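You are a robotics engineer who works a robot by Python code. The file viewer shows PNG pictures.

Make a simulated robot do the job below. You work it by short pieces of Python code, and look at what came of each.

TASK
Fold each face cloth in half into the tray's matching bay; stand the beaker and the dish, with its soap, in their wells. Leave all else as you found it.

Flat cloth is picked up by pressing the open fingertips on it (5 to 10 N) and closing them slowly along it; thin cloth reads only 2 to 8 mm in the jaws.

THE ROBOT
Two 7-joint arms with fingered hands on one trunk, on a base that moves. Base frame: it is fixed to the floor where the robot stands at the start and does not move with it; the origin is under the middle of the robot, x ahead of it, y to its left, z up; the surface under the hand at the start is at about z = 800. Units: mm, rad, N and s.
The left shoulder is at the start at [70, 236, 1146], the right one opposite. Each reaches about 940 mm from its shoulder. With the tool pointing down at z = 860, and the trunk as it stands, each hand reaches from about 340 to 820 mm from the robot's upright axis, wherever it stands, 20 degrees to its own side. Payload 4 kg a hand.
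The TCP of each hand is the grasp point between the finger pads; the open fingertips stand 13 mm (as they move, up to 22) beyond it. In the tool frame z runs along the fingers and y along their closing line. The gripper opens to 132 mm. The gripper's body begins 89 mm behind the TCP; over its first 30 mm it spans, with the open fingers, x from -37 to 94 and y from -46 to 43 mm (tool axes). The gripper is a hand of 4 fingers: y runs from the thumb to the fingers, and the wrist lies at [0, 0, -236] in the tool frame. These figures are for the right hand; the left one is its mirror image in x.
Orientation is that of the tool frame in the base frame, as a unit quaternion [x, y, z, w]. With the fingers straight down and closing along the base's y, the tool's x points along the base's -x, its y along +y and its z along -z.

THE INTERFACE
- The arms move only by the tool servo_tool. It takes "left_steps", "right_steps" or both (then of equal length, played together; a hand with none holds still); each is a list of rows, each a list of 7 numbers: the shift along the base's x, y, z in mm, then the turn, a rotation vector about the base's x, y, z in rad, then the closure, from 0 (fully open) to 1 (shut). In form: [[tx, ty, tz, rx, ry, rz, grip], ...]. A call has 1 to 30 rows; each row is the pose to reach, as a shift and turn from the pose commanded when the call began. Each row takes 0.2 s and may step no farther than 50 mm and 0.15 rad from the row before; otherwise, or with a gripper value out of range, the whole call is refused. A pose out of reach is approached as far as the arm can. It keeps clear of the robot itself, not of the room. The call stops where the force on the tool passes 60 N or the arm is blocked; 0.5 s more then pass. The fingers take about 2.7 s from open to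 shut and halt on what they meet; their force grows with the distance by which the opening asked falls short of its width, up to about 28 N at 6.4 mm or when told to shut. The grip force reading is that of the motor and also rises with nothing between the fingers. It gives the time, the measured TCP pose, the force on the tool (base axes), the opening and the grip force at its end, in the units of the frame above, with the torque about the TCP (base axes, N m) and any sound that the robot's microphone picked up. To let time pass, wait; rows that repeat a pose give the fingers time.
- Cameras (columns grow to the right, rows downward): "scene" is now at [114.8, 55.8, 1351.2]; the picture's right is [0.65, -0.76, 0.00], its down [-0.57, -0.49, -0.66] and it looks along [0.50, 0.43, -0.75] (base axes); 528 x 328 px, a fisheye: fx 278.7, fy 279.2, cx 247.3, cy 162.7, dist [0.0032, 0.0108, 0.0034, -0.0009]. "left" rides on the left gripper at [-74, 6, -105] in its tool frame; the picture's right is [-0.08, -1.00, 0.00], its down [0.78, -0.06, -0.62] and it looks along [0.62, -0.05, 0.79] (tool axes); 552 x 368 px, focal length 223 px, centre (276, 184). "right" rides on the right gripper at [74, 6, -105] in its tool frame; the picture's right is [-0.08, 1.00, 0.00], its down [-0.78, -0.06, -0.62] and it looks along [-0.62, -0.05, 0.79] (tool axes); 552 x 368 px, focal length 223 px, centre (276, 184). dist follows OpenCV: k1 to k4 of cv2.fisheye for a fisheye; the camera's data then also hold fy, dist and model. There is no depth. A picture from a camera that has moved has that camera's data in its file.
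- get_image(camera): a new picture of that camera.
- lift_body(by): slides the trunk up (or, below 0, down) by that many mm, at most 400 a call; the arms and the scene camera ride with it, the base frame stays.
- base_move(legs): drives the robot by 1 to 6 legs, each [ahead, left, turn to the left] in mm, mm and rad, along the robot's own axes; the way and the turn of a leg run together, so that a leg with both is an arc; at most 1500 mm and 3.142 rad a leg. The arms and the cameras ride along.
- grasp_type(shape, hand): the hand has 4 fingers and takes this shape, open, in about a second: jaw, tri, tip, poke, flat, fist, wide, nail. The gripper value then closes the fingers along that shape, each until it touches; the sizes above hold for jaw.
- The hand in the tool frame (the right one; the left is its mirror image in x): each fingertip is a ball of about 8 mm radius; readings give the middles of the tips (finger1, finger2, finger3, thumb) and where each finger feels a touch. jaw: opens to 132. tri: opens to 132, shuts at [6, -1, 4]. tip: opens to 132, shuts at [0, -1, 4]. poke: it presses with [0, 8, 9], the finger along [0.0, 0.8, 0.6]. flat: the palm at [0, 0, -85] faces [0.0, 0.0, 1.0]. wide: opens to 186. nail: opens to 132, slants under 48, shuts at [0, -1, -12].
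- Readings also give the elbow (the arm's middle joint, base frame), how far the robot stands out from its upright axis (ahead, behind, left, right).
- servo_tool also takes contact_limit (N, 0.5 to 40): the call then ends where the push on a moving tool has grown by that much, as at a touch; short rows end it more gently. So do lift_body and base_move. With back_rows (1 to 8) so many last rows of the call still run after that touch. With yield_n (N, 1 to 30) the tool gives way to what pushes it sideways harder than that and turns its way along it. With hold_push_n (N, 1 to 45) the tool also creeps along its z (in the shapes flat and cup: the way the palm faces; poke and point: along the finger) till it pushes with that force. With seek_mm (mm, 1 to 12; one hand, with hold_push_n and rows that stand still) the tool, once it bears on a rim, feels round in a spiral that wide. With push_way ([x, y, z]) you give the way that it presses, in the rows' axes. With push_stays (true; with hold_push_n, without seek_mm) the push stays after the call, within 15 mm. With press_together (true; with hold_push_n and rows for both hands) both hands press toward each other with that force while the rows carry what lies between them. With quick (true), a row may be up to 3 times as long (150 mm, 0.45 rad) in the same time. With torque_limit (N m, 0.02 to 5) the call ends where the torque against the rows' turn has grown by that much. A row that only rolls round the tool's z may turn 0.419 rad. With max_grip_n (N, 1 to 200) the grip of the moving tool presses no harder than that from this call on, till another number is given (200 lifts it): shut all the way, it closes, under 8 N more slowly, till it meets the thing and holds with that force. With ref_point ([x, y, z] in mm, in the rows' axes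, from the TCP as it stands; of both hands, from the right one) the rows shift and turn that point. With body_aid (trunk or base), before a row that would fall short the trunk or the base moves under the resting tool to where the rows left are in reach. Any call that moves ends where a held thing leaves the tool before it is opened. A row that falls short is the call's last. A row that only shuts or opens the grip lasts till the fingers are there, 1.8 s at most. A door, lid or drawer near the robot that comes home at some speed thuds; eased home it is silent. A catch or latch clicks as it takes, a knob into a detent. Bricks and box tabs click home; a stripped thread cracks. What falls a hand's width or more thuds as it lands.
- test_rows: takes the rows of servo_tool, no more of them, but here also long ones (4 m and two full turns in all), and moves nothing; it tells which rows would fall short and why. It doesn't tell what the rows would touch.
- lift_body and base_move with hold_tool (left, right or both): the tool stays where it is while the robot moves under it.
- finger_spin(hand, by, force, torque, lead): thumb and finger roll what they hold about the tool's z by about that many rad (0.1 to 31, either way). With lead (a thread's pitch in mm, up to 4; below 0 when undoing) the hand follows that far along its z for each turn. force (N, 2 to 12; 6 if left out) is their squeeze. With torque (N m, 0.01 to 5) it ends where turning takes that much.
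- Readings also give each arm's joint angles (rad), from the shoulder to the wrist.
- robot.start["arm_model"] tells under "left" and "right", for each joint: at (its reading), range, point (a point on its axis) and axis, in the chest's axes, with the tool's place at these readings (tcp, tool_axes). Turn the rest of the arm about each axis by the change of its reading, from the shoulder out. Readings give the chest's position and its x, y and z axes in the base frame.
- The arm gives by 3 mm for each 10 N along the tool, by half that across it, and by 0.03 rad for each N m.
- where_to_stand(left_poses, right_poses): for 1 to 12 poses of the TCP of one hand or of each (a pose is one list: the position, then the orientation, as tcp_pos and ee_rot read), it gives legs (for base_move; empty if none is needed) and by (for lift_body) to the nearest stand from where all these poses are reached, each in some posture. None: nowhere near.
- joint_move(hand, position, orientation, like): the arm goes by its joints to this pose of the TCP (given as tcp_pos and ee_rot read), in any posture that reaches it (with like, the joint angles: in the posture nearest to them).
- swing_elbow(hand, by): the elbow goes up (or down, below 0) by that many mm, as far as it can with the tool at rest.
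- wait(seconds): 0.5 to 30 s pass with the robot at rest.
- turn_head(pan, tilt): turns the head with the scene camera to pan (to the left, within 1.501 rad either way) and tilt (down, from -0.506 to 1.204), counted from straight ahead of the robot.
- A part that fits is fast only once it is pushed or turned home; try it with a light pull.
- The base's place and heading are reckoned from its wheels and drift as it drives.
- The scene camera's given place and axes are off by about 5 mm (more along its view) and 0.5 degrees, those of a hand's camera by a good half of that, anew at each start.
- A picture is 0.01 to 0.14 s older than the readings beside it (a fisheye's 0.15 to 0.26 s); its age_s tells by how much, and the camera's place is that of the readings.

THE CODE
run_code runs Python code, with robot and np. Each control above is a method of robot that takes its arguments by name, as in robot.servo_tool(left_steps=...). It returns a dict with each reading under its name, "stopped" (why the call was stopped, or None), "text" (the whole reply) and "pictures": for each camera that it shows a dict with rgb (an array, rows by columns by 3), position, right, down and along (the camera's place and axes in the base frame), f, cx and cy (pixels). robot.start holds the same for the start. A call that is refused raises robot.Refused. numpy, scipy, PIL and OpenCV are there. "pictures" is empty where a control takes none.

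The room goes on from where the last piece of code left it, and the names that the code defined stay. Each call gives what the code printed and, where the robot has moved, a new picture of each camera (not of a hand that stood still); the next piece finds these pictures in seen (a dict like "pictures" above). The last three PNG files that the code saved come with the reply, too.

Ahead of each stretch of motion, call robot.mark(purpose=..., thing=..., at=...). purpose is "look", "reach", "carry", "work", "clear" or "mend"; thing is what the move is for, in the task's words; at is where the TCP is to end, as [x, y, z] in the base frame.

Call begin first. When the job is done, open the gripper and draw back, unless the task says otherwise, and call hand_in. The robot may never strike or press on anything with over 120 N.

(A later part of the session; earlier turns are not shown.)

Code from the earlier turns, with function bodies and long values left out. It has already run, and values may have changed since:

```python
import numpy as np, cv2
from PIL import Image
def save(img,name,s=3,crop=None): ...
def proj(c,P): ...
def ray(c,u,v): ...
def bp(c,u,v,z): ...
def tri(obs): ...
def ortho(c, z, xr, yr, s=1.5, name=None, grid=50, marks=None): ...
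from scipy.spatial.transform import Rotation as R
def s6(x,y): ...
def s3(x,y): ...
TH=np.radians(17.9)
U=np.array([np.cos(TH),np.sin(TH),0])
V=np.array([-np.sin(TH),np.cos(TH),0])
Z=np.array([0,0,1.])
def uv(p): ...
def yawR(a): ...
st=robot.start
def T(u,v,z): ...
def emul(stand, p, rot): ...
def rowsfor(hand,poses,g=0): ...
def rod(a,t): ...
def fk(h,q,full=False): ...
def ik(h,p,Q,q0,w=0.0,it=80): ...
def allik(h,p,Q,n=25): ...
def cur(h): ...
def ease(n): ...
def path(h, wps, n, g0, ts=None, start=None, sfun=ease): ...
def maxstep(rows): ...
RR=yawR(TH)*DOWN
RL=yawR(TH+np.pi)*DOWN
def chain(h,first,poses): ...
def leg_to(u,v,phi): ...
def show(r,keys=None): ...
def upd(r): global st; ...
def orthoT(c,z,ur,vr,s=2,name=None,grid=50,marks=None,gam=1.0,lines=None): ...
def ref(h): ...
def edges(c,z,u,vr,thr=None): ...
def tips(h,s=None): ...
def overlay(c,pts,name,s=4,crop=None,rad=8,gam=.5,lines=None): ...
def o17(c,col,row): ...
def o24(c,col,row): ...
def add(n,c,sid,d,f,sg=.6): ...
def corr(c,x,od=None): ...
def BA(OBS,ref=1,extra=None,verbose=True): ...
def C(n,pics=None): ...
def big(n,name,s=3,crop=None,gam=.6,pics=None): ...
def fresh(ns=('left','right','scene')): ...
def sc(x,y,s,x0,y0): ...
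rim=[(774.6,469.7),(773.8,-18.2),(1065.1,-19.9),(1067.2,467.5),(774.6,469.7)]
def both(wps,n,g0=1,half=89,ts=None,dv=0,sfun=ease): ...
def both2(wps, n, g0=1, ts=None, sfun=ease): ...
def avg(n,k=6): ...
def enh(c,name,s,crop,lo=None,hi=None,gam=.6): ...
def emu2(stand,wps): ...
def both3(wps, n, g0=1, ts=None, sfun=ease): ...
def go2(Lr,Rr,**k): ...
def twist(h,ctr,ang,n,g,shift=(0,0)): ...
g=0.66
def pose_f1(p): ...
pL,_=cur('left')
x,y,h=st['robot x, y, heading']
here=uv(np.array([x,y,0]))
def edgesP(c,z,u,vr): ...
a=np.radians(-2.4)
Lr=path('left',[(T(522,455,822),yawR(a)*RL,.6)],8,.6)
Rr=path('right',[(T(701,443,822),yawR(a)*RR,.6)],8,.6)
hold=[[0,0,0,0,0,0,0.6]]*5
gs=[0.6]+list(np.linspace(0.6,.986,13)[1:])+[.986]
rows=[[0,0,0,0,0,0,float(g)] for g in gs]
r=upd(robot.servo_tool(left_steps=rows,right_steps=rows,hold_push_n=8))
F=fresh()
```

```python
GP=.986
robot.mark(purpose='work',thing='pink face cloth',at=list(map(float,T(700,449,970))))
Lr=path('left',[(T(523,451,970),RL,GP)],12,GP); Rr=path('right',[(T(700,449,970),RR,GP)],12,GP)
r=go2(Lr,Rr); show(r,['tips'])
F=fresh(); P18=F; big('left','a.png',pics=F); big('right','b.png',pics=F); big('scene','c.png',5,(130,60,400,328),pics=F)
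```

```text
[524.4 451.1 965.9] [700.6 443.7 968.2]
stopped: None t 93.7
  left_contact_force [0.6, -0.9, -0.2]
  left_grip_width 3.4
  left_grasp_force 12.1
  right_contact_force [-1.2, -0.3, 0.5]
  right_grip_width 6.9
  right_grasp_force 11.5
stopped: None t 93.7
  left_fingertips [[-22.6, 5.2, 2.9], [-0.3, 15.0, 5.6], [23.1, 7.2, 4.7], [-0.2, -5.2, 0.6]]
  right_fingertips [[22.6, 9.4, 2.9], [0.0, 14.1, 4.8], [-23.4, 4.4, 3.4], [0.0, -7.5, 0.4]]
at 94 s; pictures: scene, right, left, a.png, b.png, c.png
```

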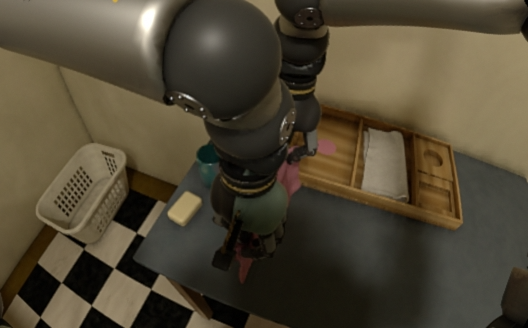

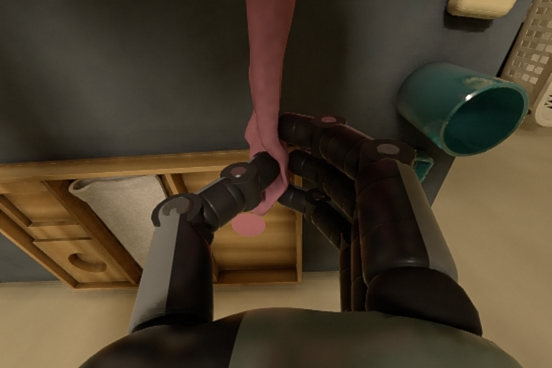

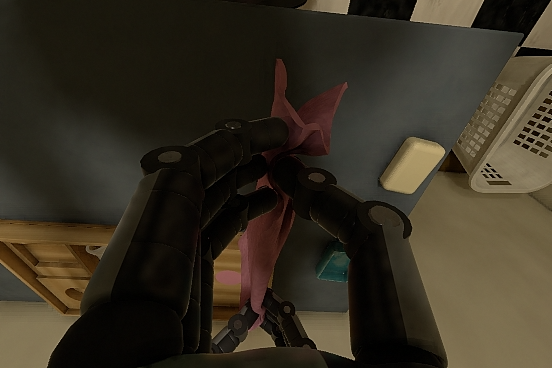

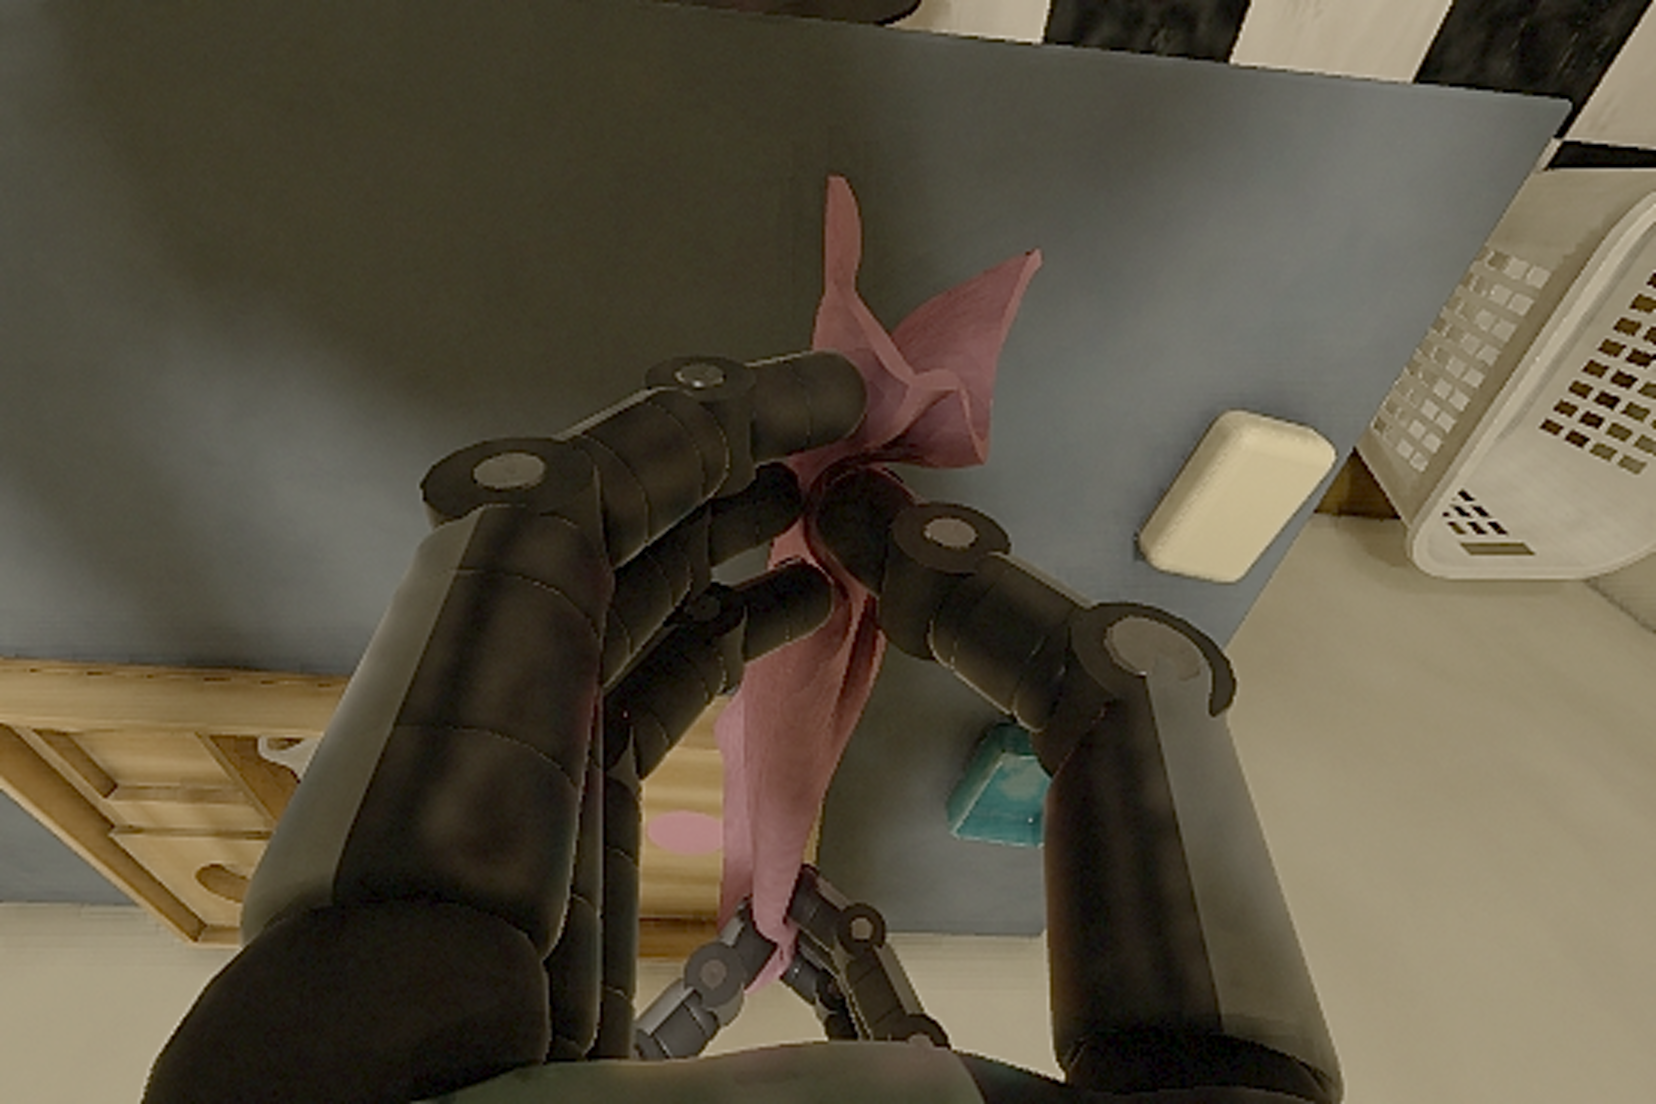

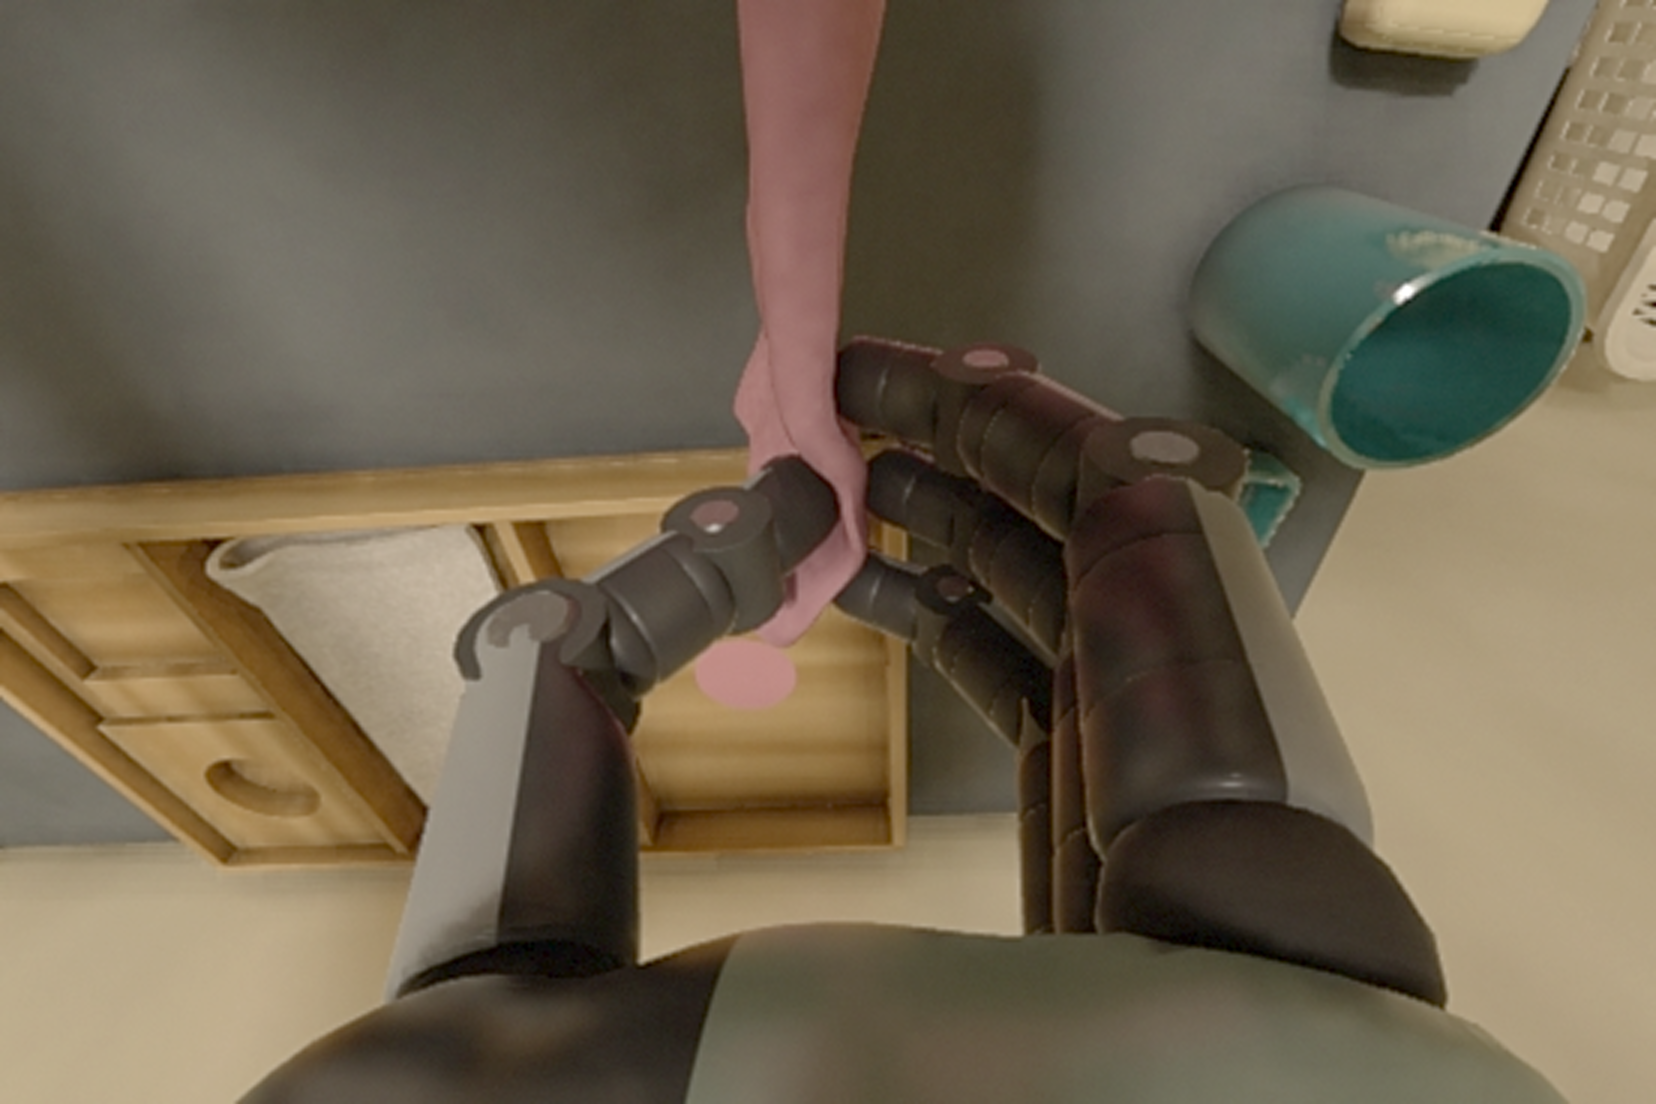

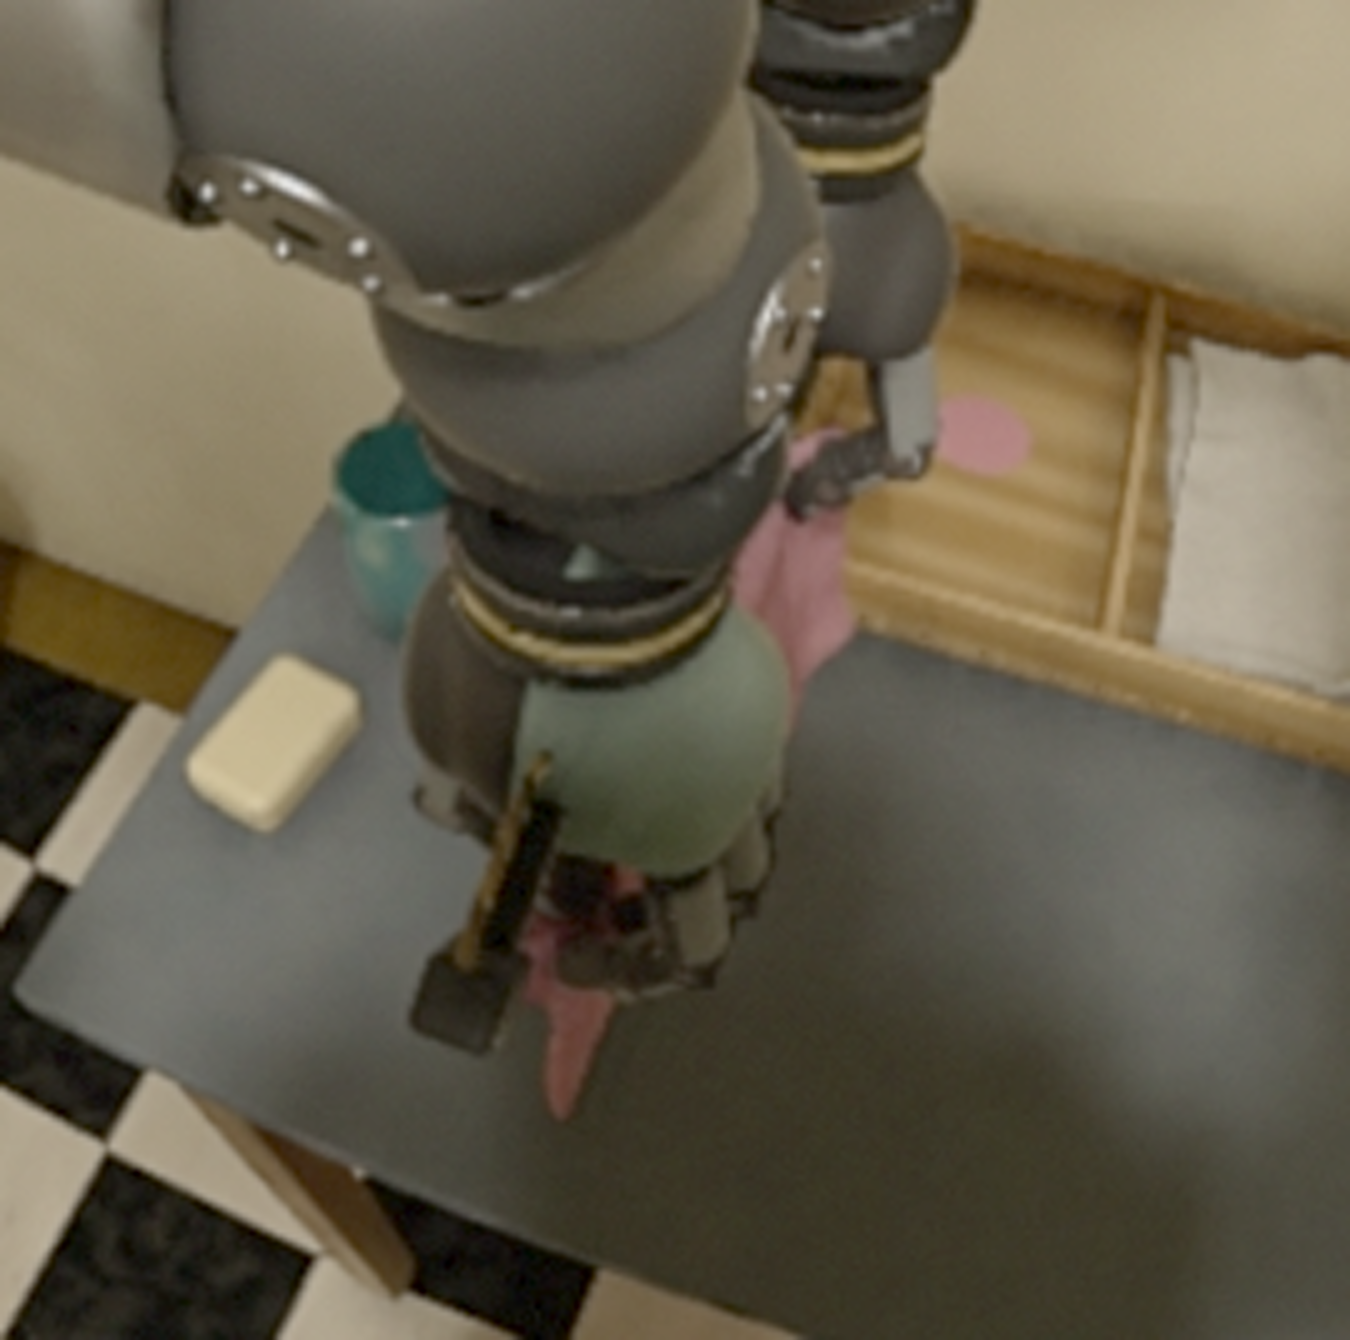

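```python
st4=(362,272,np.radians(22))
Lr,Rr=emu2(st4,[(850,470,968,88,0,0,0),(924,500,940,88,0,0,0),(924,470,917,88,0,0,0),(923,425,884,88,0,0,0),(923,338,834,88,0,0,0),(923,334,930,88,0,0,0)])
t=robot.test_rows(left_steps=Lr,right_steps=Rr)['text']; print(t)
if 'fall short' not in t:
    robot.mark(purpose='carry',thing='pink face cloth',at=list(map(float,T(1011,338,834))))
    r=upd(robot.base_move(legs=[leg_to(*st4)])); print(ref('left'),ref('right')); show(r,['force','width','sound','robot','chest'])
    F=fresh(); P19=F
    orthoT(C('right',F),840.5,(740,1100),(-50,700),2,'a.png',gam=.6,lines=[rim])
    orthoT(C('left',F),840.5,(740,1100),(-50,700),2,'b.png',gam=.6,lines=[rim])
```

```text
every row is in reach
left fingertips at the last pose, as now bent (base frame): [[520.0, 578.0, 928.0], [545.0, 575.0, 924.0], [565.0, 589.0, 926.0], [539.0, 594.0, 929.0]]
right fingertips at the last pose, as now bent (base frame): [[685.0, 643.0, 925.0], [705.0, 654.0, 923.0], [730.0, 653.0, 925.0], [712.0, 634.0, 927.0]]
[664.4 390.3 966.2] [840.  384.8 966.4]
stopped: None t 97.2
  left_contact_force [-0.1, 0.6, 0.7]
  left_grip_width 3.4
  left_grasp_force 11.7
  right_contact_force [-0.3, 0.6, -0.3]
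  right_grip_width 6.9
  right_grasp_force 12.2
  robot x, y, heading [261.8, 369.8, 0.694]
  chest position [266.0, 370.4, 1147.5]
at 97 s; pictures: scene, right, left, a.png, b.png
```

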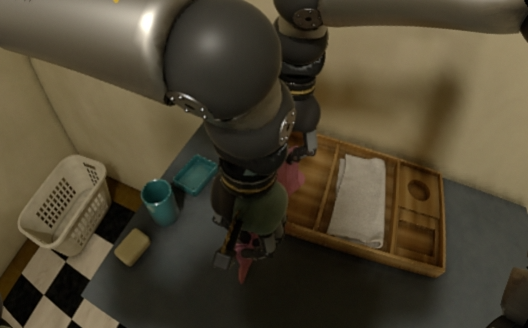

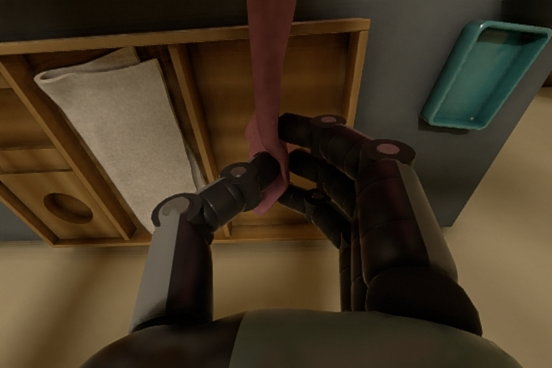

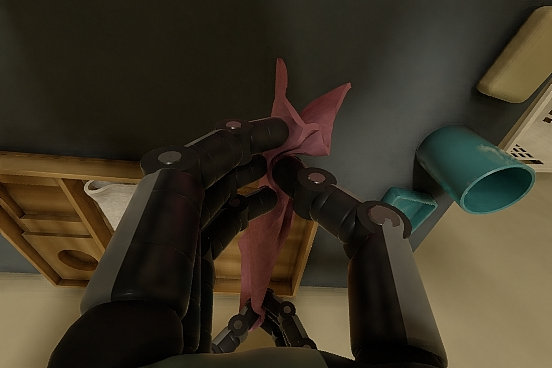

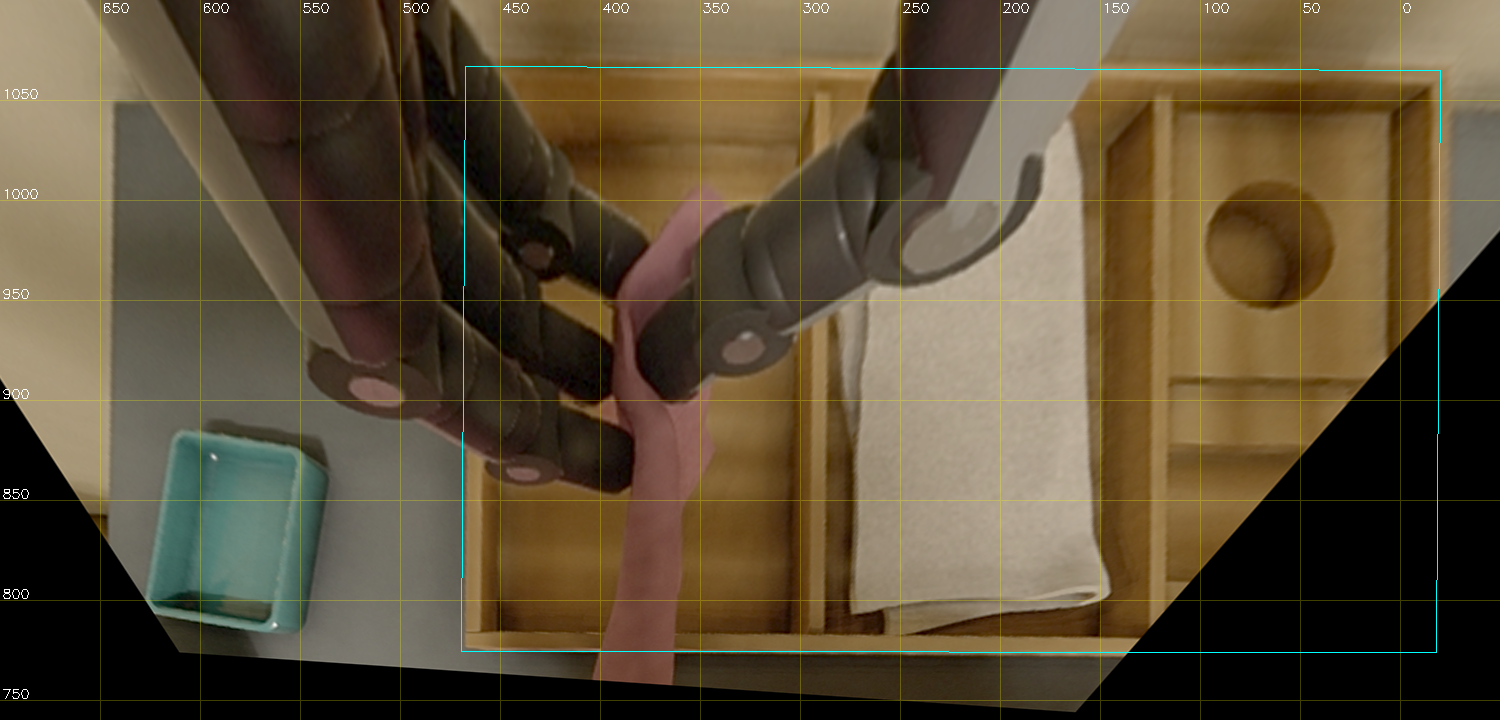

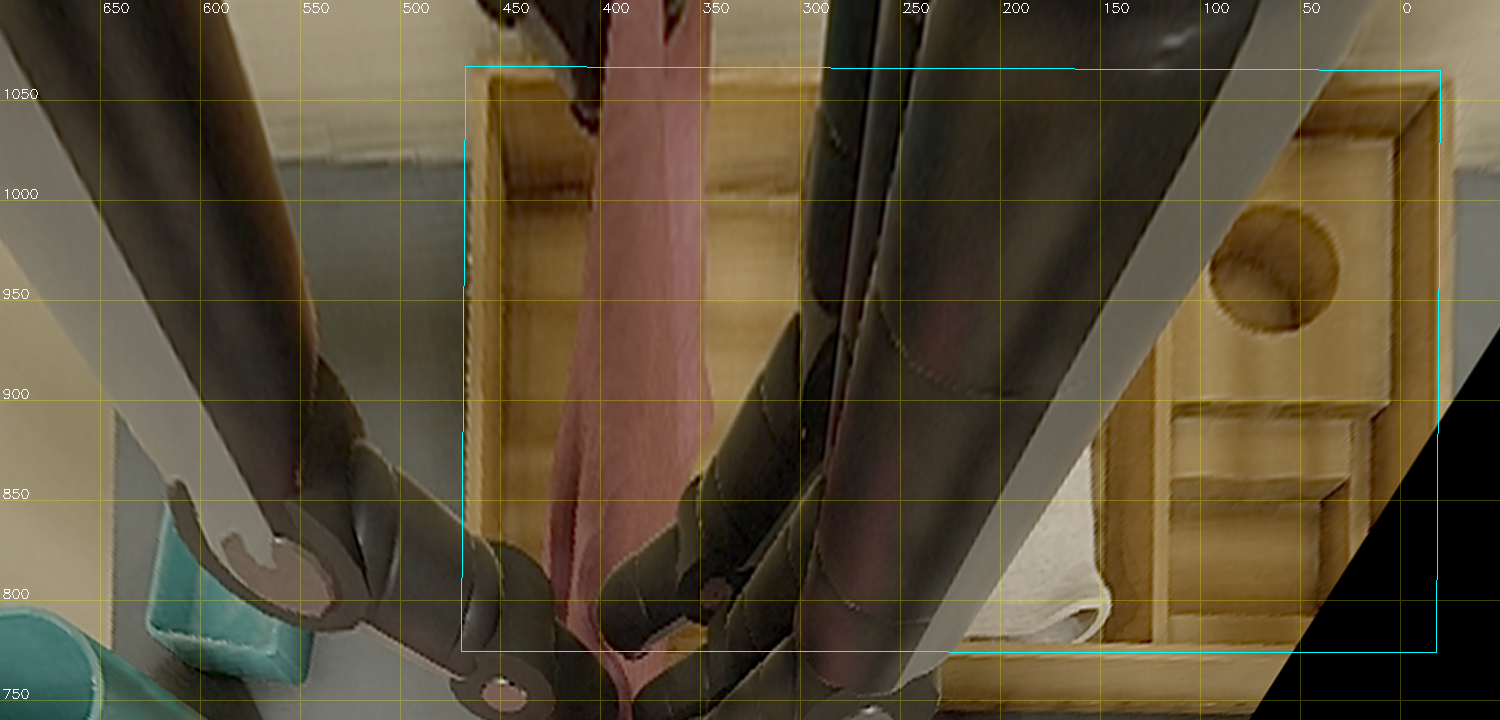

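```python
Lr,Rr=both3([(850,470,976,88,0,0,6,GP),(922,511,955,88,0,0,12,GP),(925,508,930,88,0,0,12,GP),(924,468,922,88,0,0,12,GP),(924,420,886,88,0,0,10,GP)],24,g0=GP,ts=[0,.27,.5,.62,.79,1])
print(maxstep(Lr),maxstep(Rr))
r=go2(Lr,Rr)
if r:
    F=fresh(); P20=F; big('left','a.png',pics=F); big('right','b.png',pics=F)
    Image.fromarray(np.hstack([orthoT(C(n,F),842,(760,1090),(290,590),2.1,gam=.6) for n in ('left','right','scene')])).save('o.png')
```

```text
(np.float64(25.250279307891983), np.float64(0.0023144893492835833)) (np.float64(25.23442279322565), np.float64(0.03269168571130131))
right hand would fall short: row 12, 13 (row 12: joint 3 at its end (1 is at the shoulder); short by 9.0 mm and 0.017 rad; another posture of the arm reaches the last pose; with body_aid the robot looks for a place from which the rows are in reach)
left fingertips at the last pose, as now bent (base frame): [[644.0, 645.0, 883.0], [669.0, 642.0, 880.0], [689.0, 657.0, 882.0], [663.0, 661.0, 885.0]]
right fingertips at the last pose, as now bent (base frame): [[808.0, 708.0, 884.0], [826.0, 723.0, 882.0], [851.0, 726.0, 884.0], [836.0, 704.0, 886.0]]
at 99 s; pictures: scene
```

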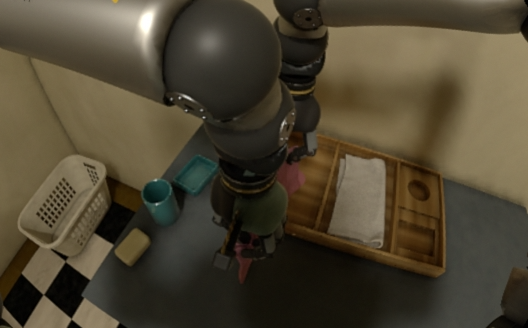

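```python
def both4(wps,n,g0,ts=None,sfun=ease):
    # (u,v,z,half,line angle,left yaw,right yaw,lean (fingers toward +v),grip)
    L=[];Rr=[]
    for a,b,c,hf,an,yl,yr,ln,g in wps:
        d=hf*(np.cos(np.radians(an))*U+np.sin(np.radians(an))*V); K=R.from_rotvec(U*np.radians(ln))
        L.append((T(a,b,c)-d,K*yawR(np.radians(yl))*RL,g)); Rr.append((T(a,b,c)+d,K*yawR(np.radians(yr))*RR,g))
    return path('left',L,n,g0,ts=ts,sfun=sfun),path('right',Rr,n,g0,ts=ts,sfun=sfun)
print(uv(R.from_rotvec(U*np.radians(10)).apply([0,0,-100])))
Lr,Rr=both4([(850,468,976,88,0,0,6,6,GP),(922,506,955,88,0,0,12,10,GP),(925,504,930,88,0,0,12,10,GP),(924,466,921,88,0,0,12,10,GP),(924,420,886,88,0,0,10,8,GP)],24,GP,ts=[0,.27,.5,.62,.79,1])
r=go2(Lr,Rr)
if r:
    F=fresh(); P20=F; big('left','a.png',pics=F); big('right','b.png',pics=F)
    Image.fromarray(np.hstack([orthoT(C(n,F),842,(760,1090),(290,590),2.1,gam=.6) for n in ('left','right','scene')])).save('o.png')
```

```text
[ -0.   17.4 -98.5]
[834.  420.1 887.4] [1010.1  420.   885.9]
stopped: None t 104.5
  left_contact_force [0.9, 0.0, 0.6]
  left_grip_width 1.3
  left_grasp_force 12.1
  right_contact_force [-0.8, -0.5, -0.4]
  right_grip_width 6.1
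  right_grasp_force 12.1
at 105 s; pictures: scene, right, left, a.png, b.png, o.png
```

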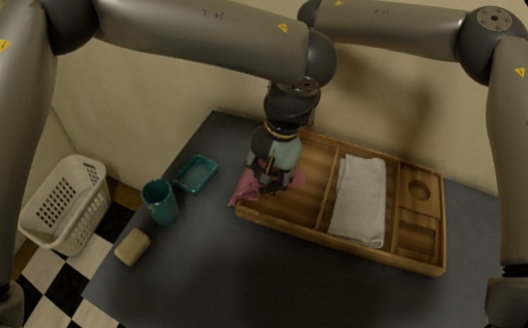

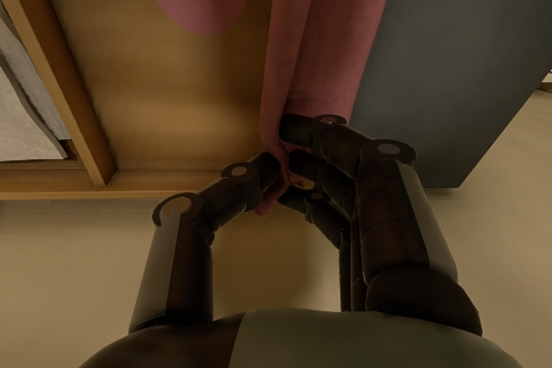

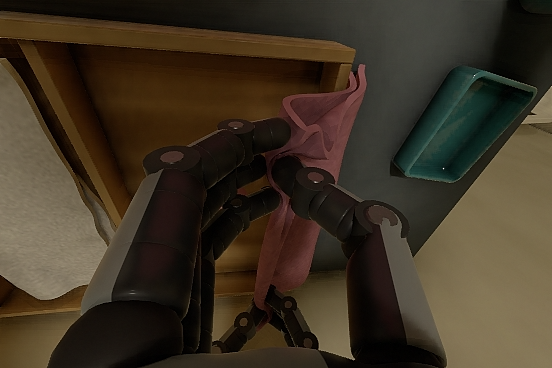

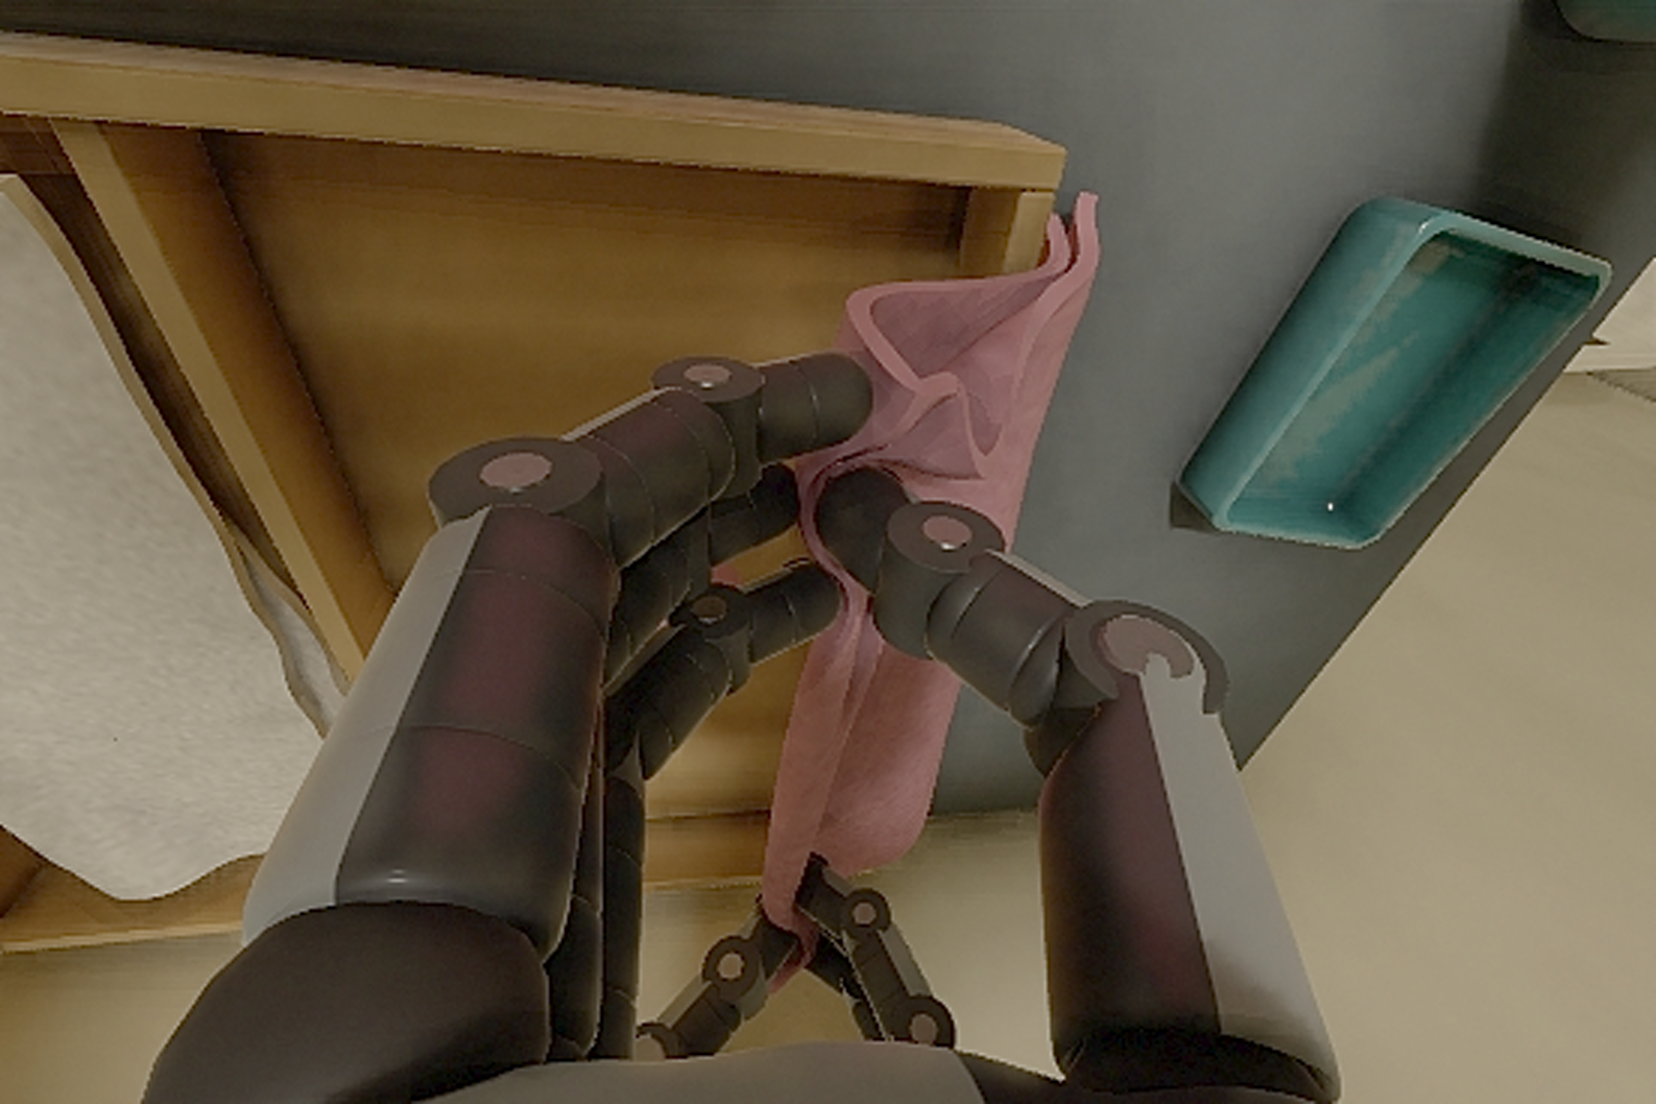

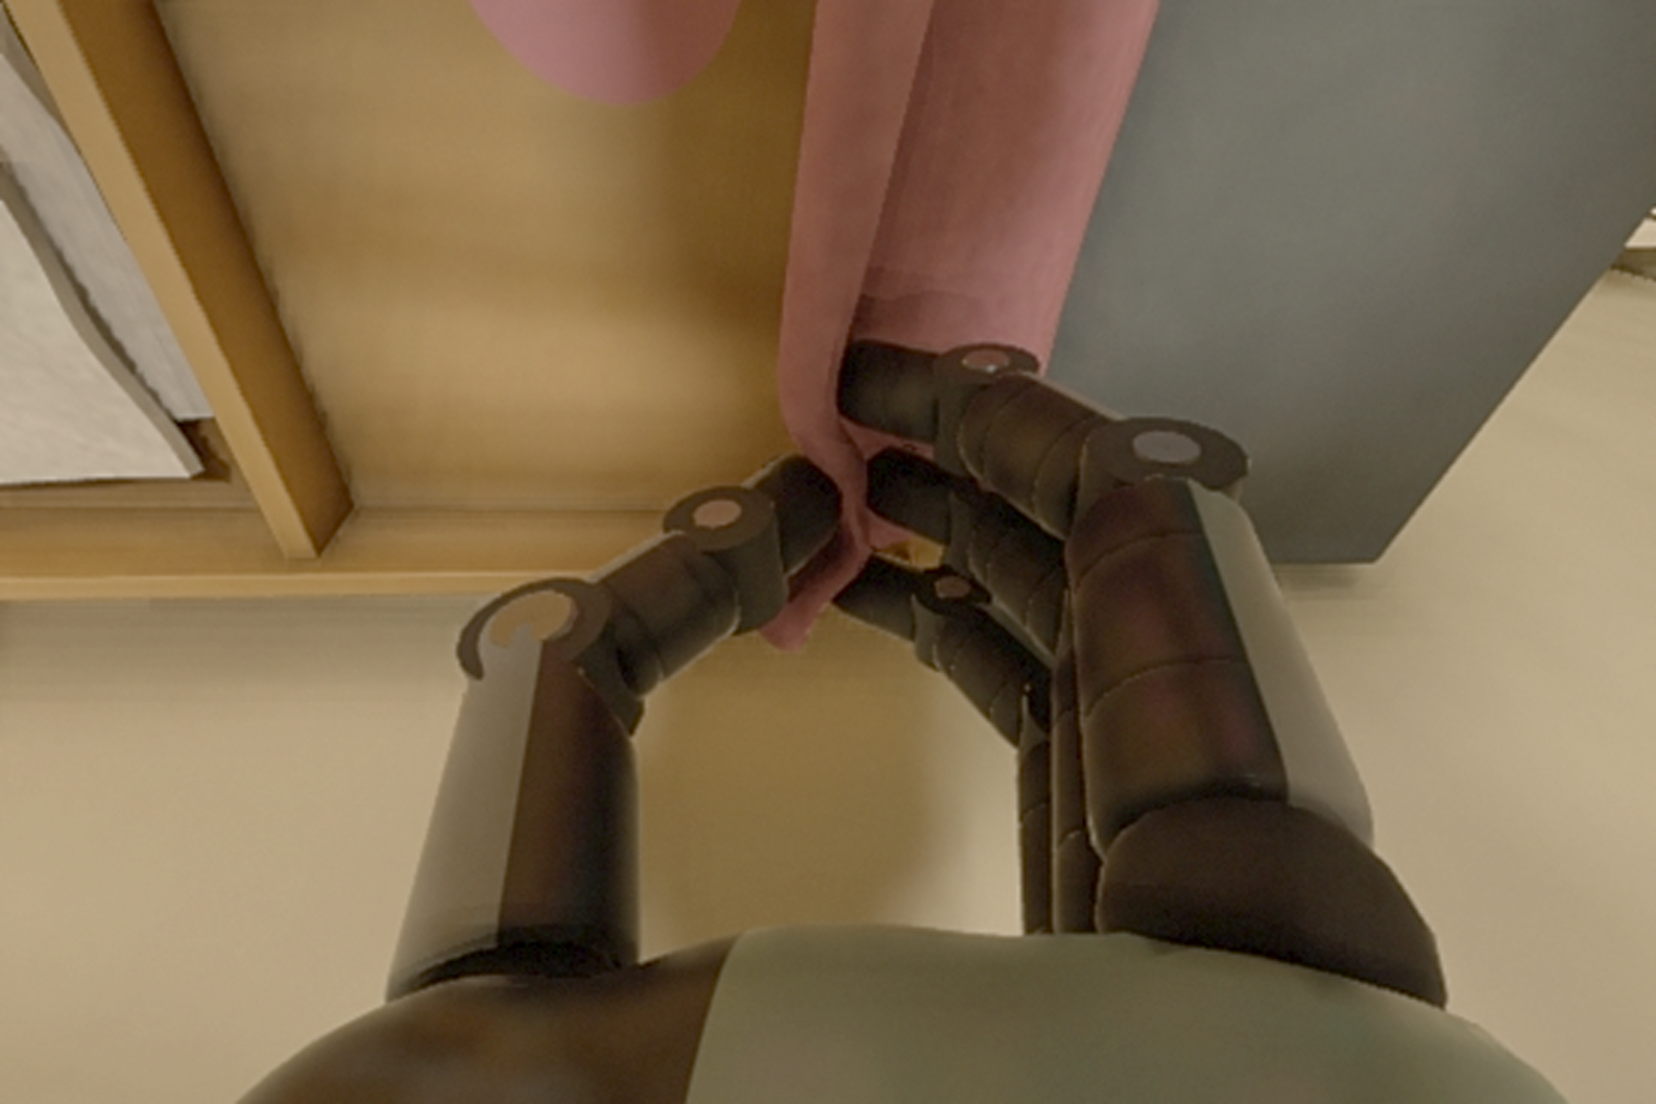

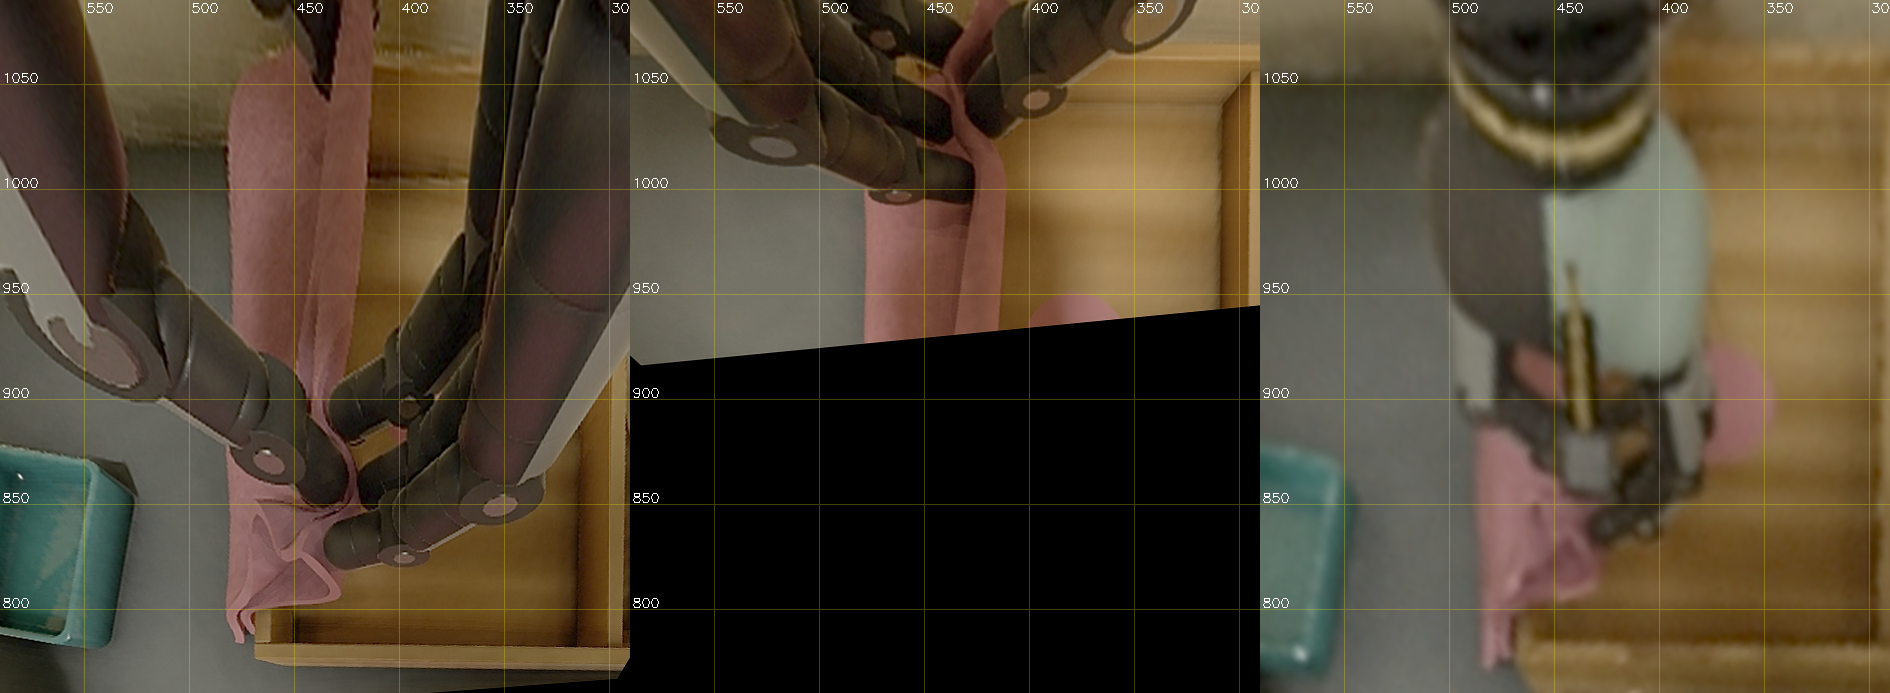

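```python
r=go2(*both4([(925,376,857,88,0,0,7,4,GP),(925,335,833,88,0,0,4,0,GP)],11,GP,ts=[0,.5,1]))
if r:
    F=fresh(); P21=F; big('left','a.png',pics=F); big('right','b.png',pics=F)
    Image.fromarray(np.hstack([orthoT(C(n,F),815,(760,1090),(240,540),2.1,gam=.6) for n in ('left','right','scene')])).save('o.png')
```

```text
[838.5 333.5 833.5] [1013.   335.2  834.2]
stopped: None t 107.1
  left_contact_force [1.3, 0.4, -0.1]
  left_grip_width 1.9
  left_grasp_force 12.2
  right_contact_force [-0.9, 0.7, -0.3]
  right_grip_width 6.1
  right_grasp_force 11.7
at 107 s; pictures: scene, right, left, a.png, b.png, o.png
```

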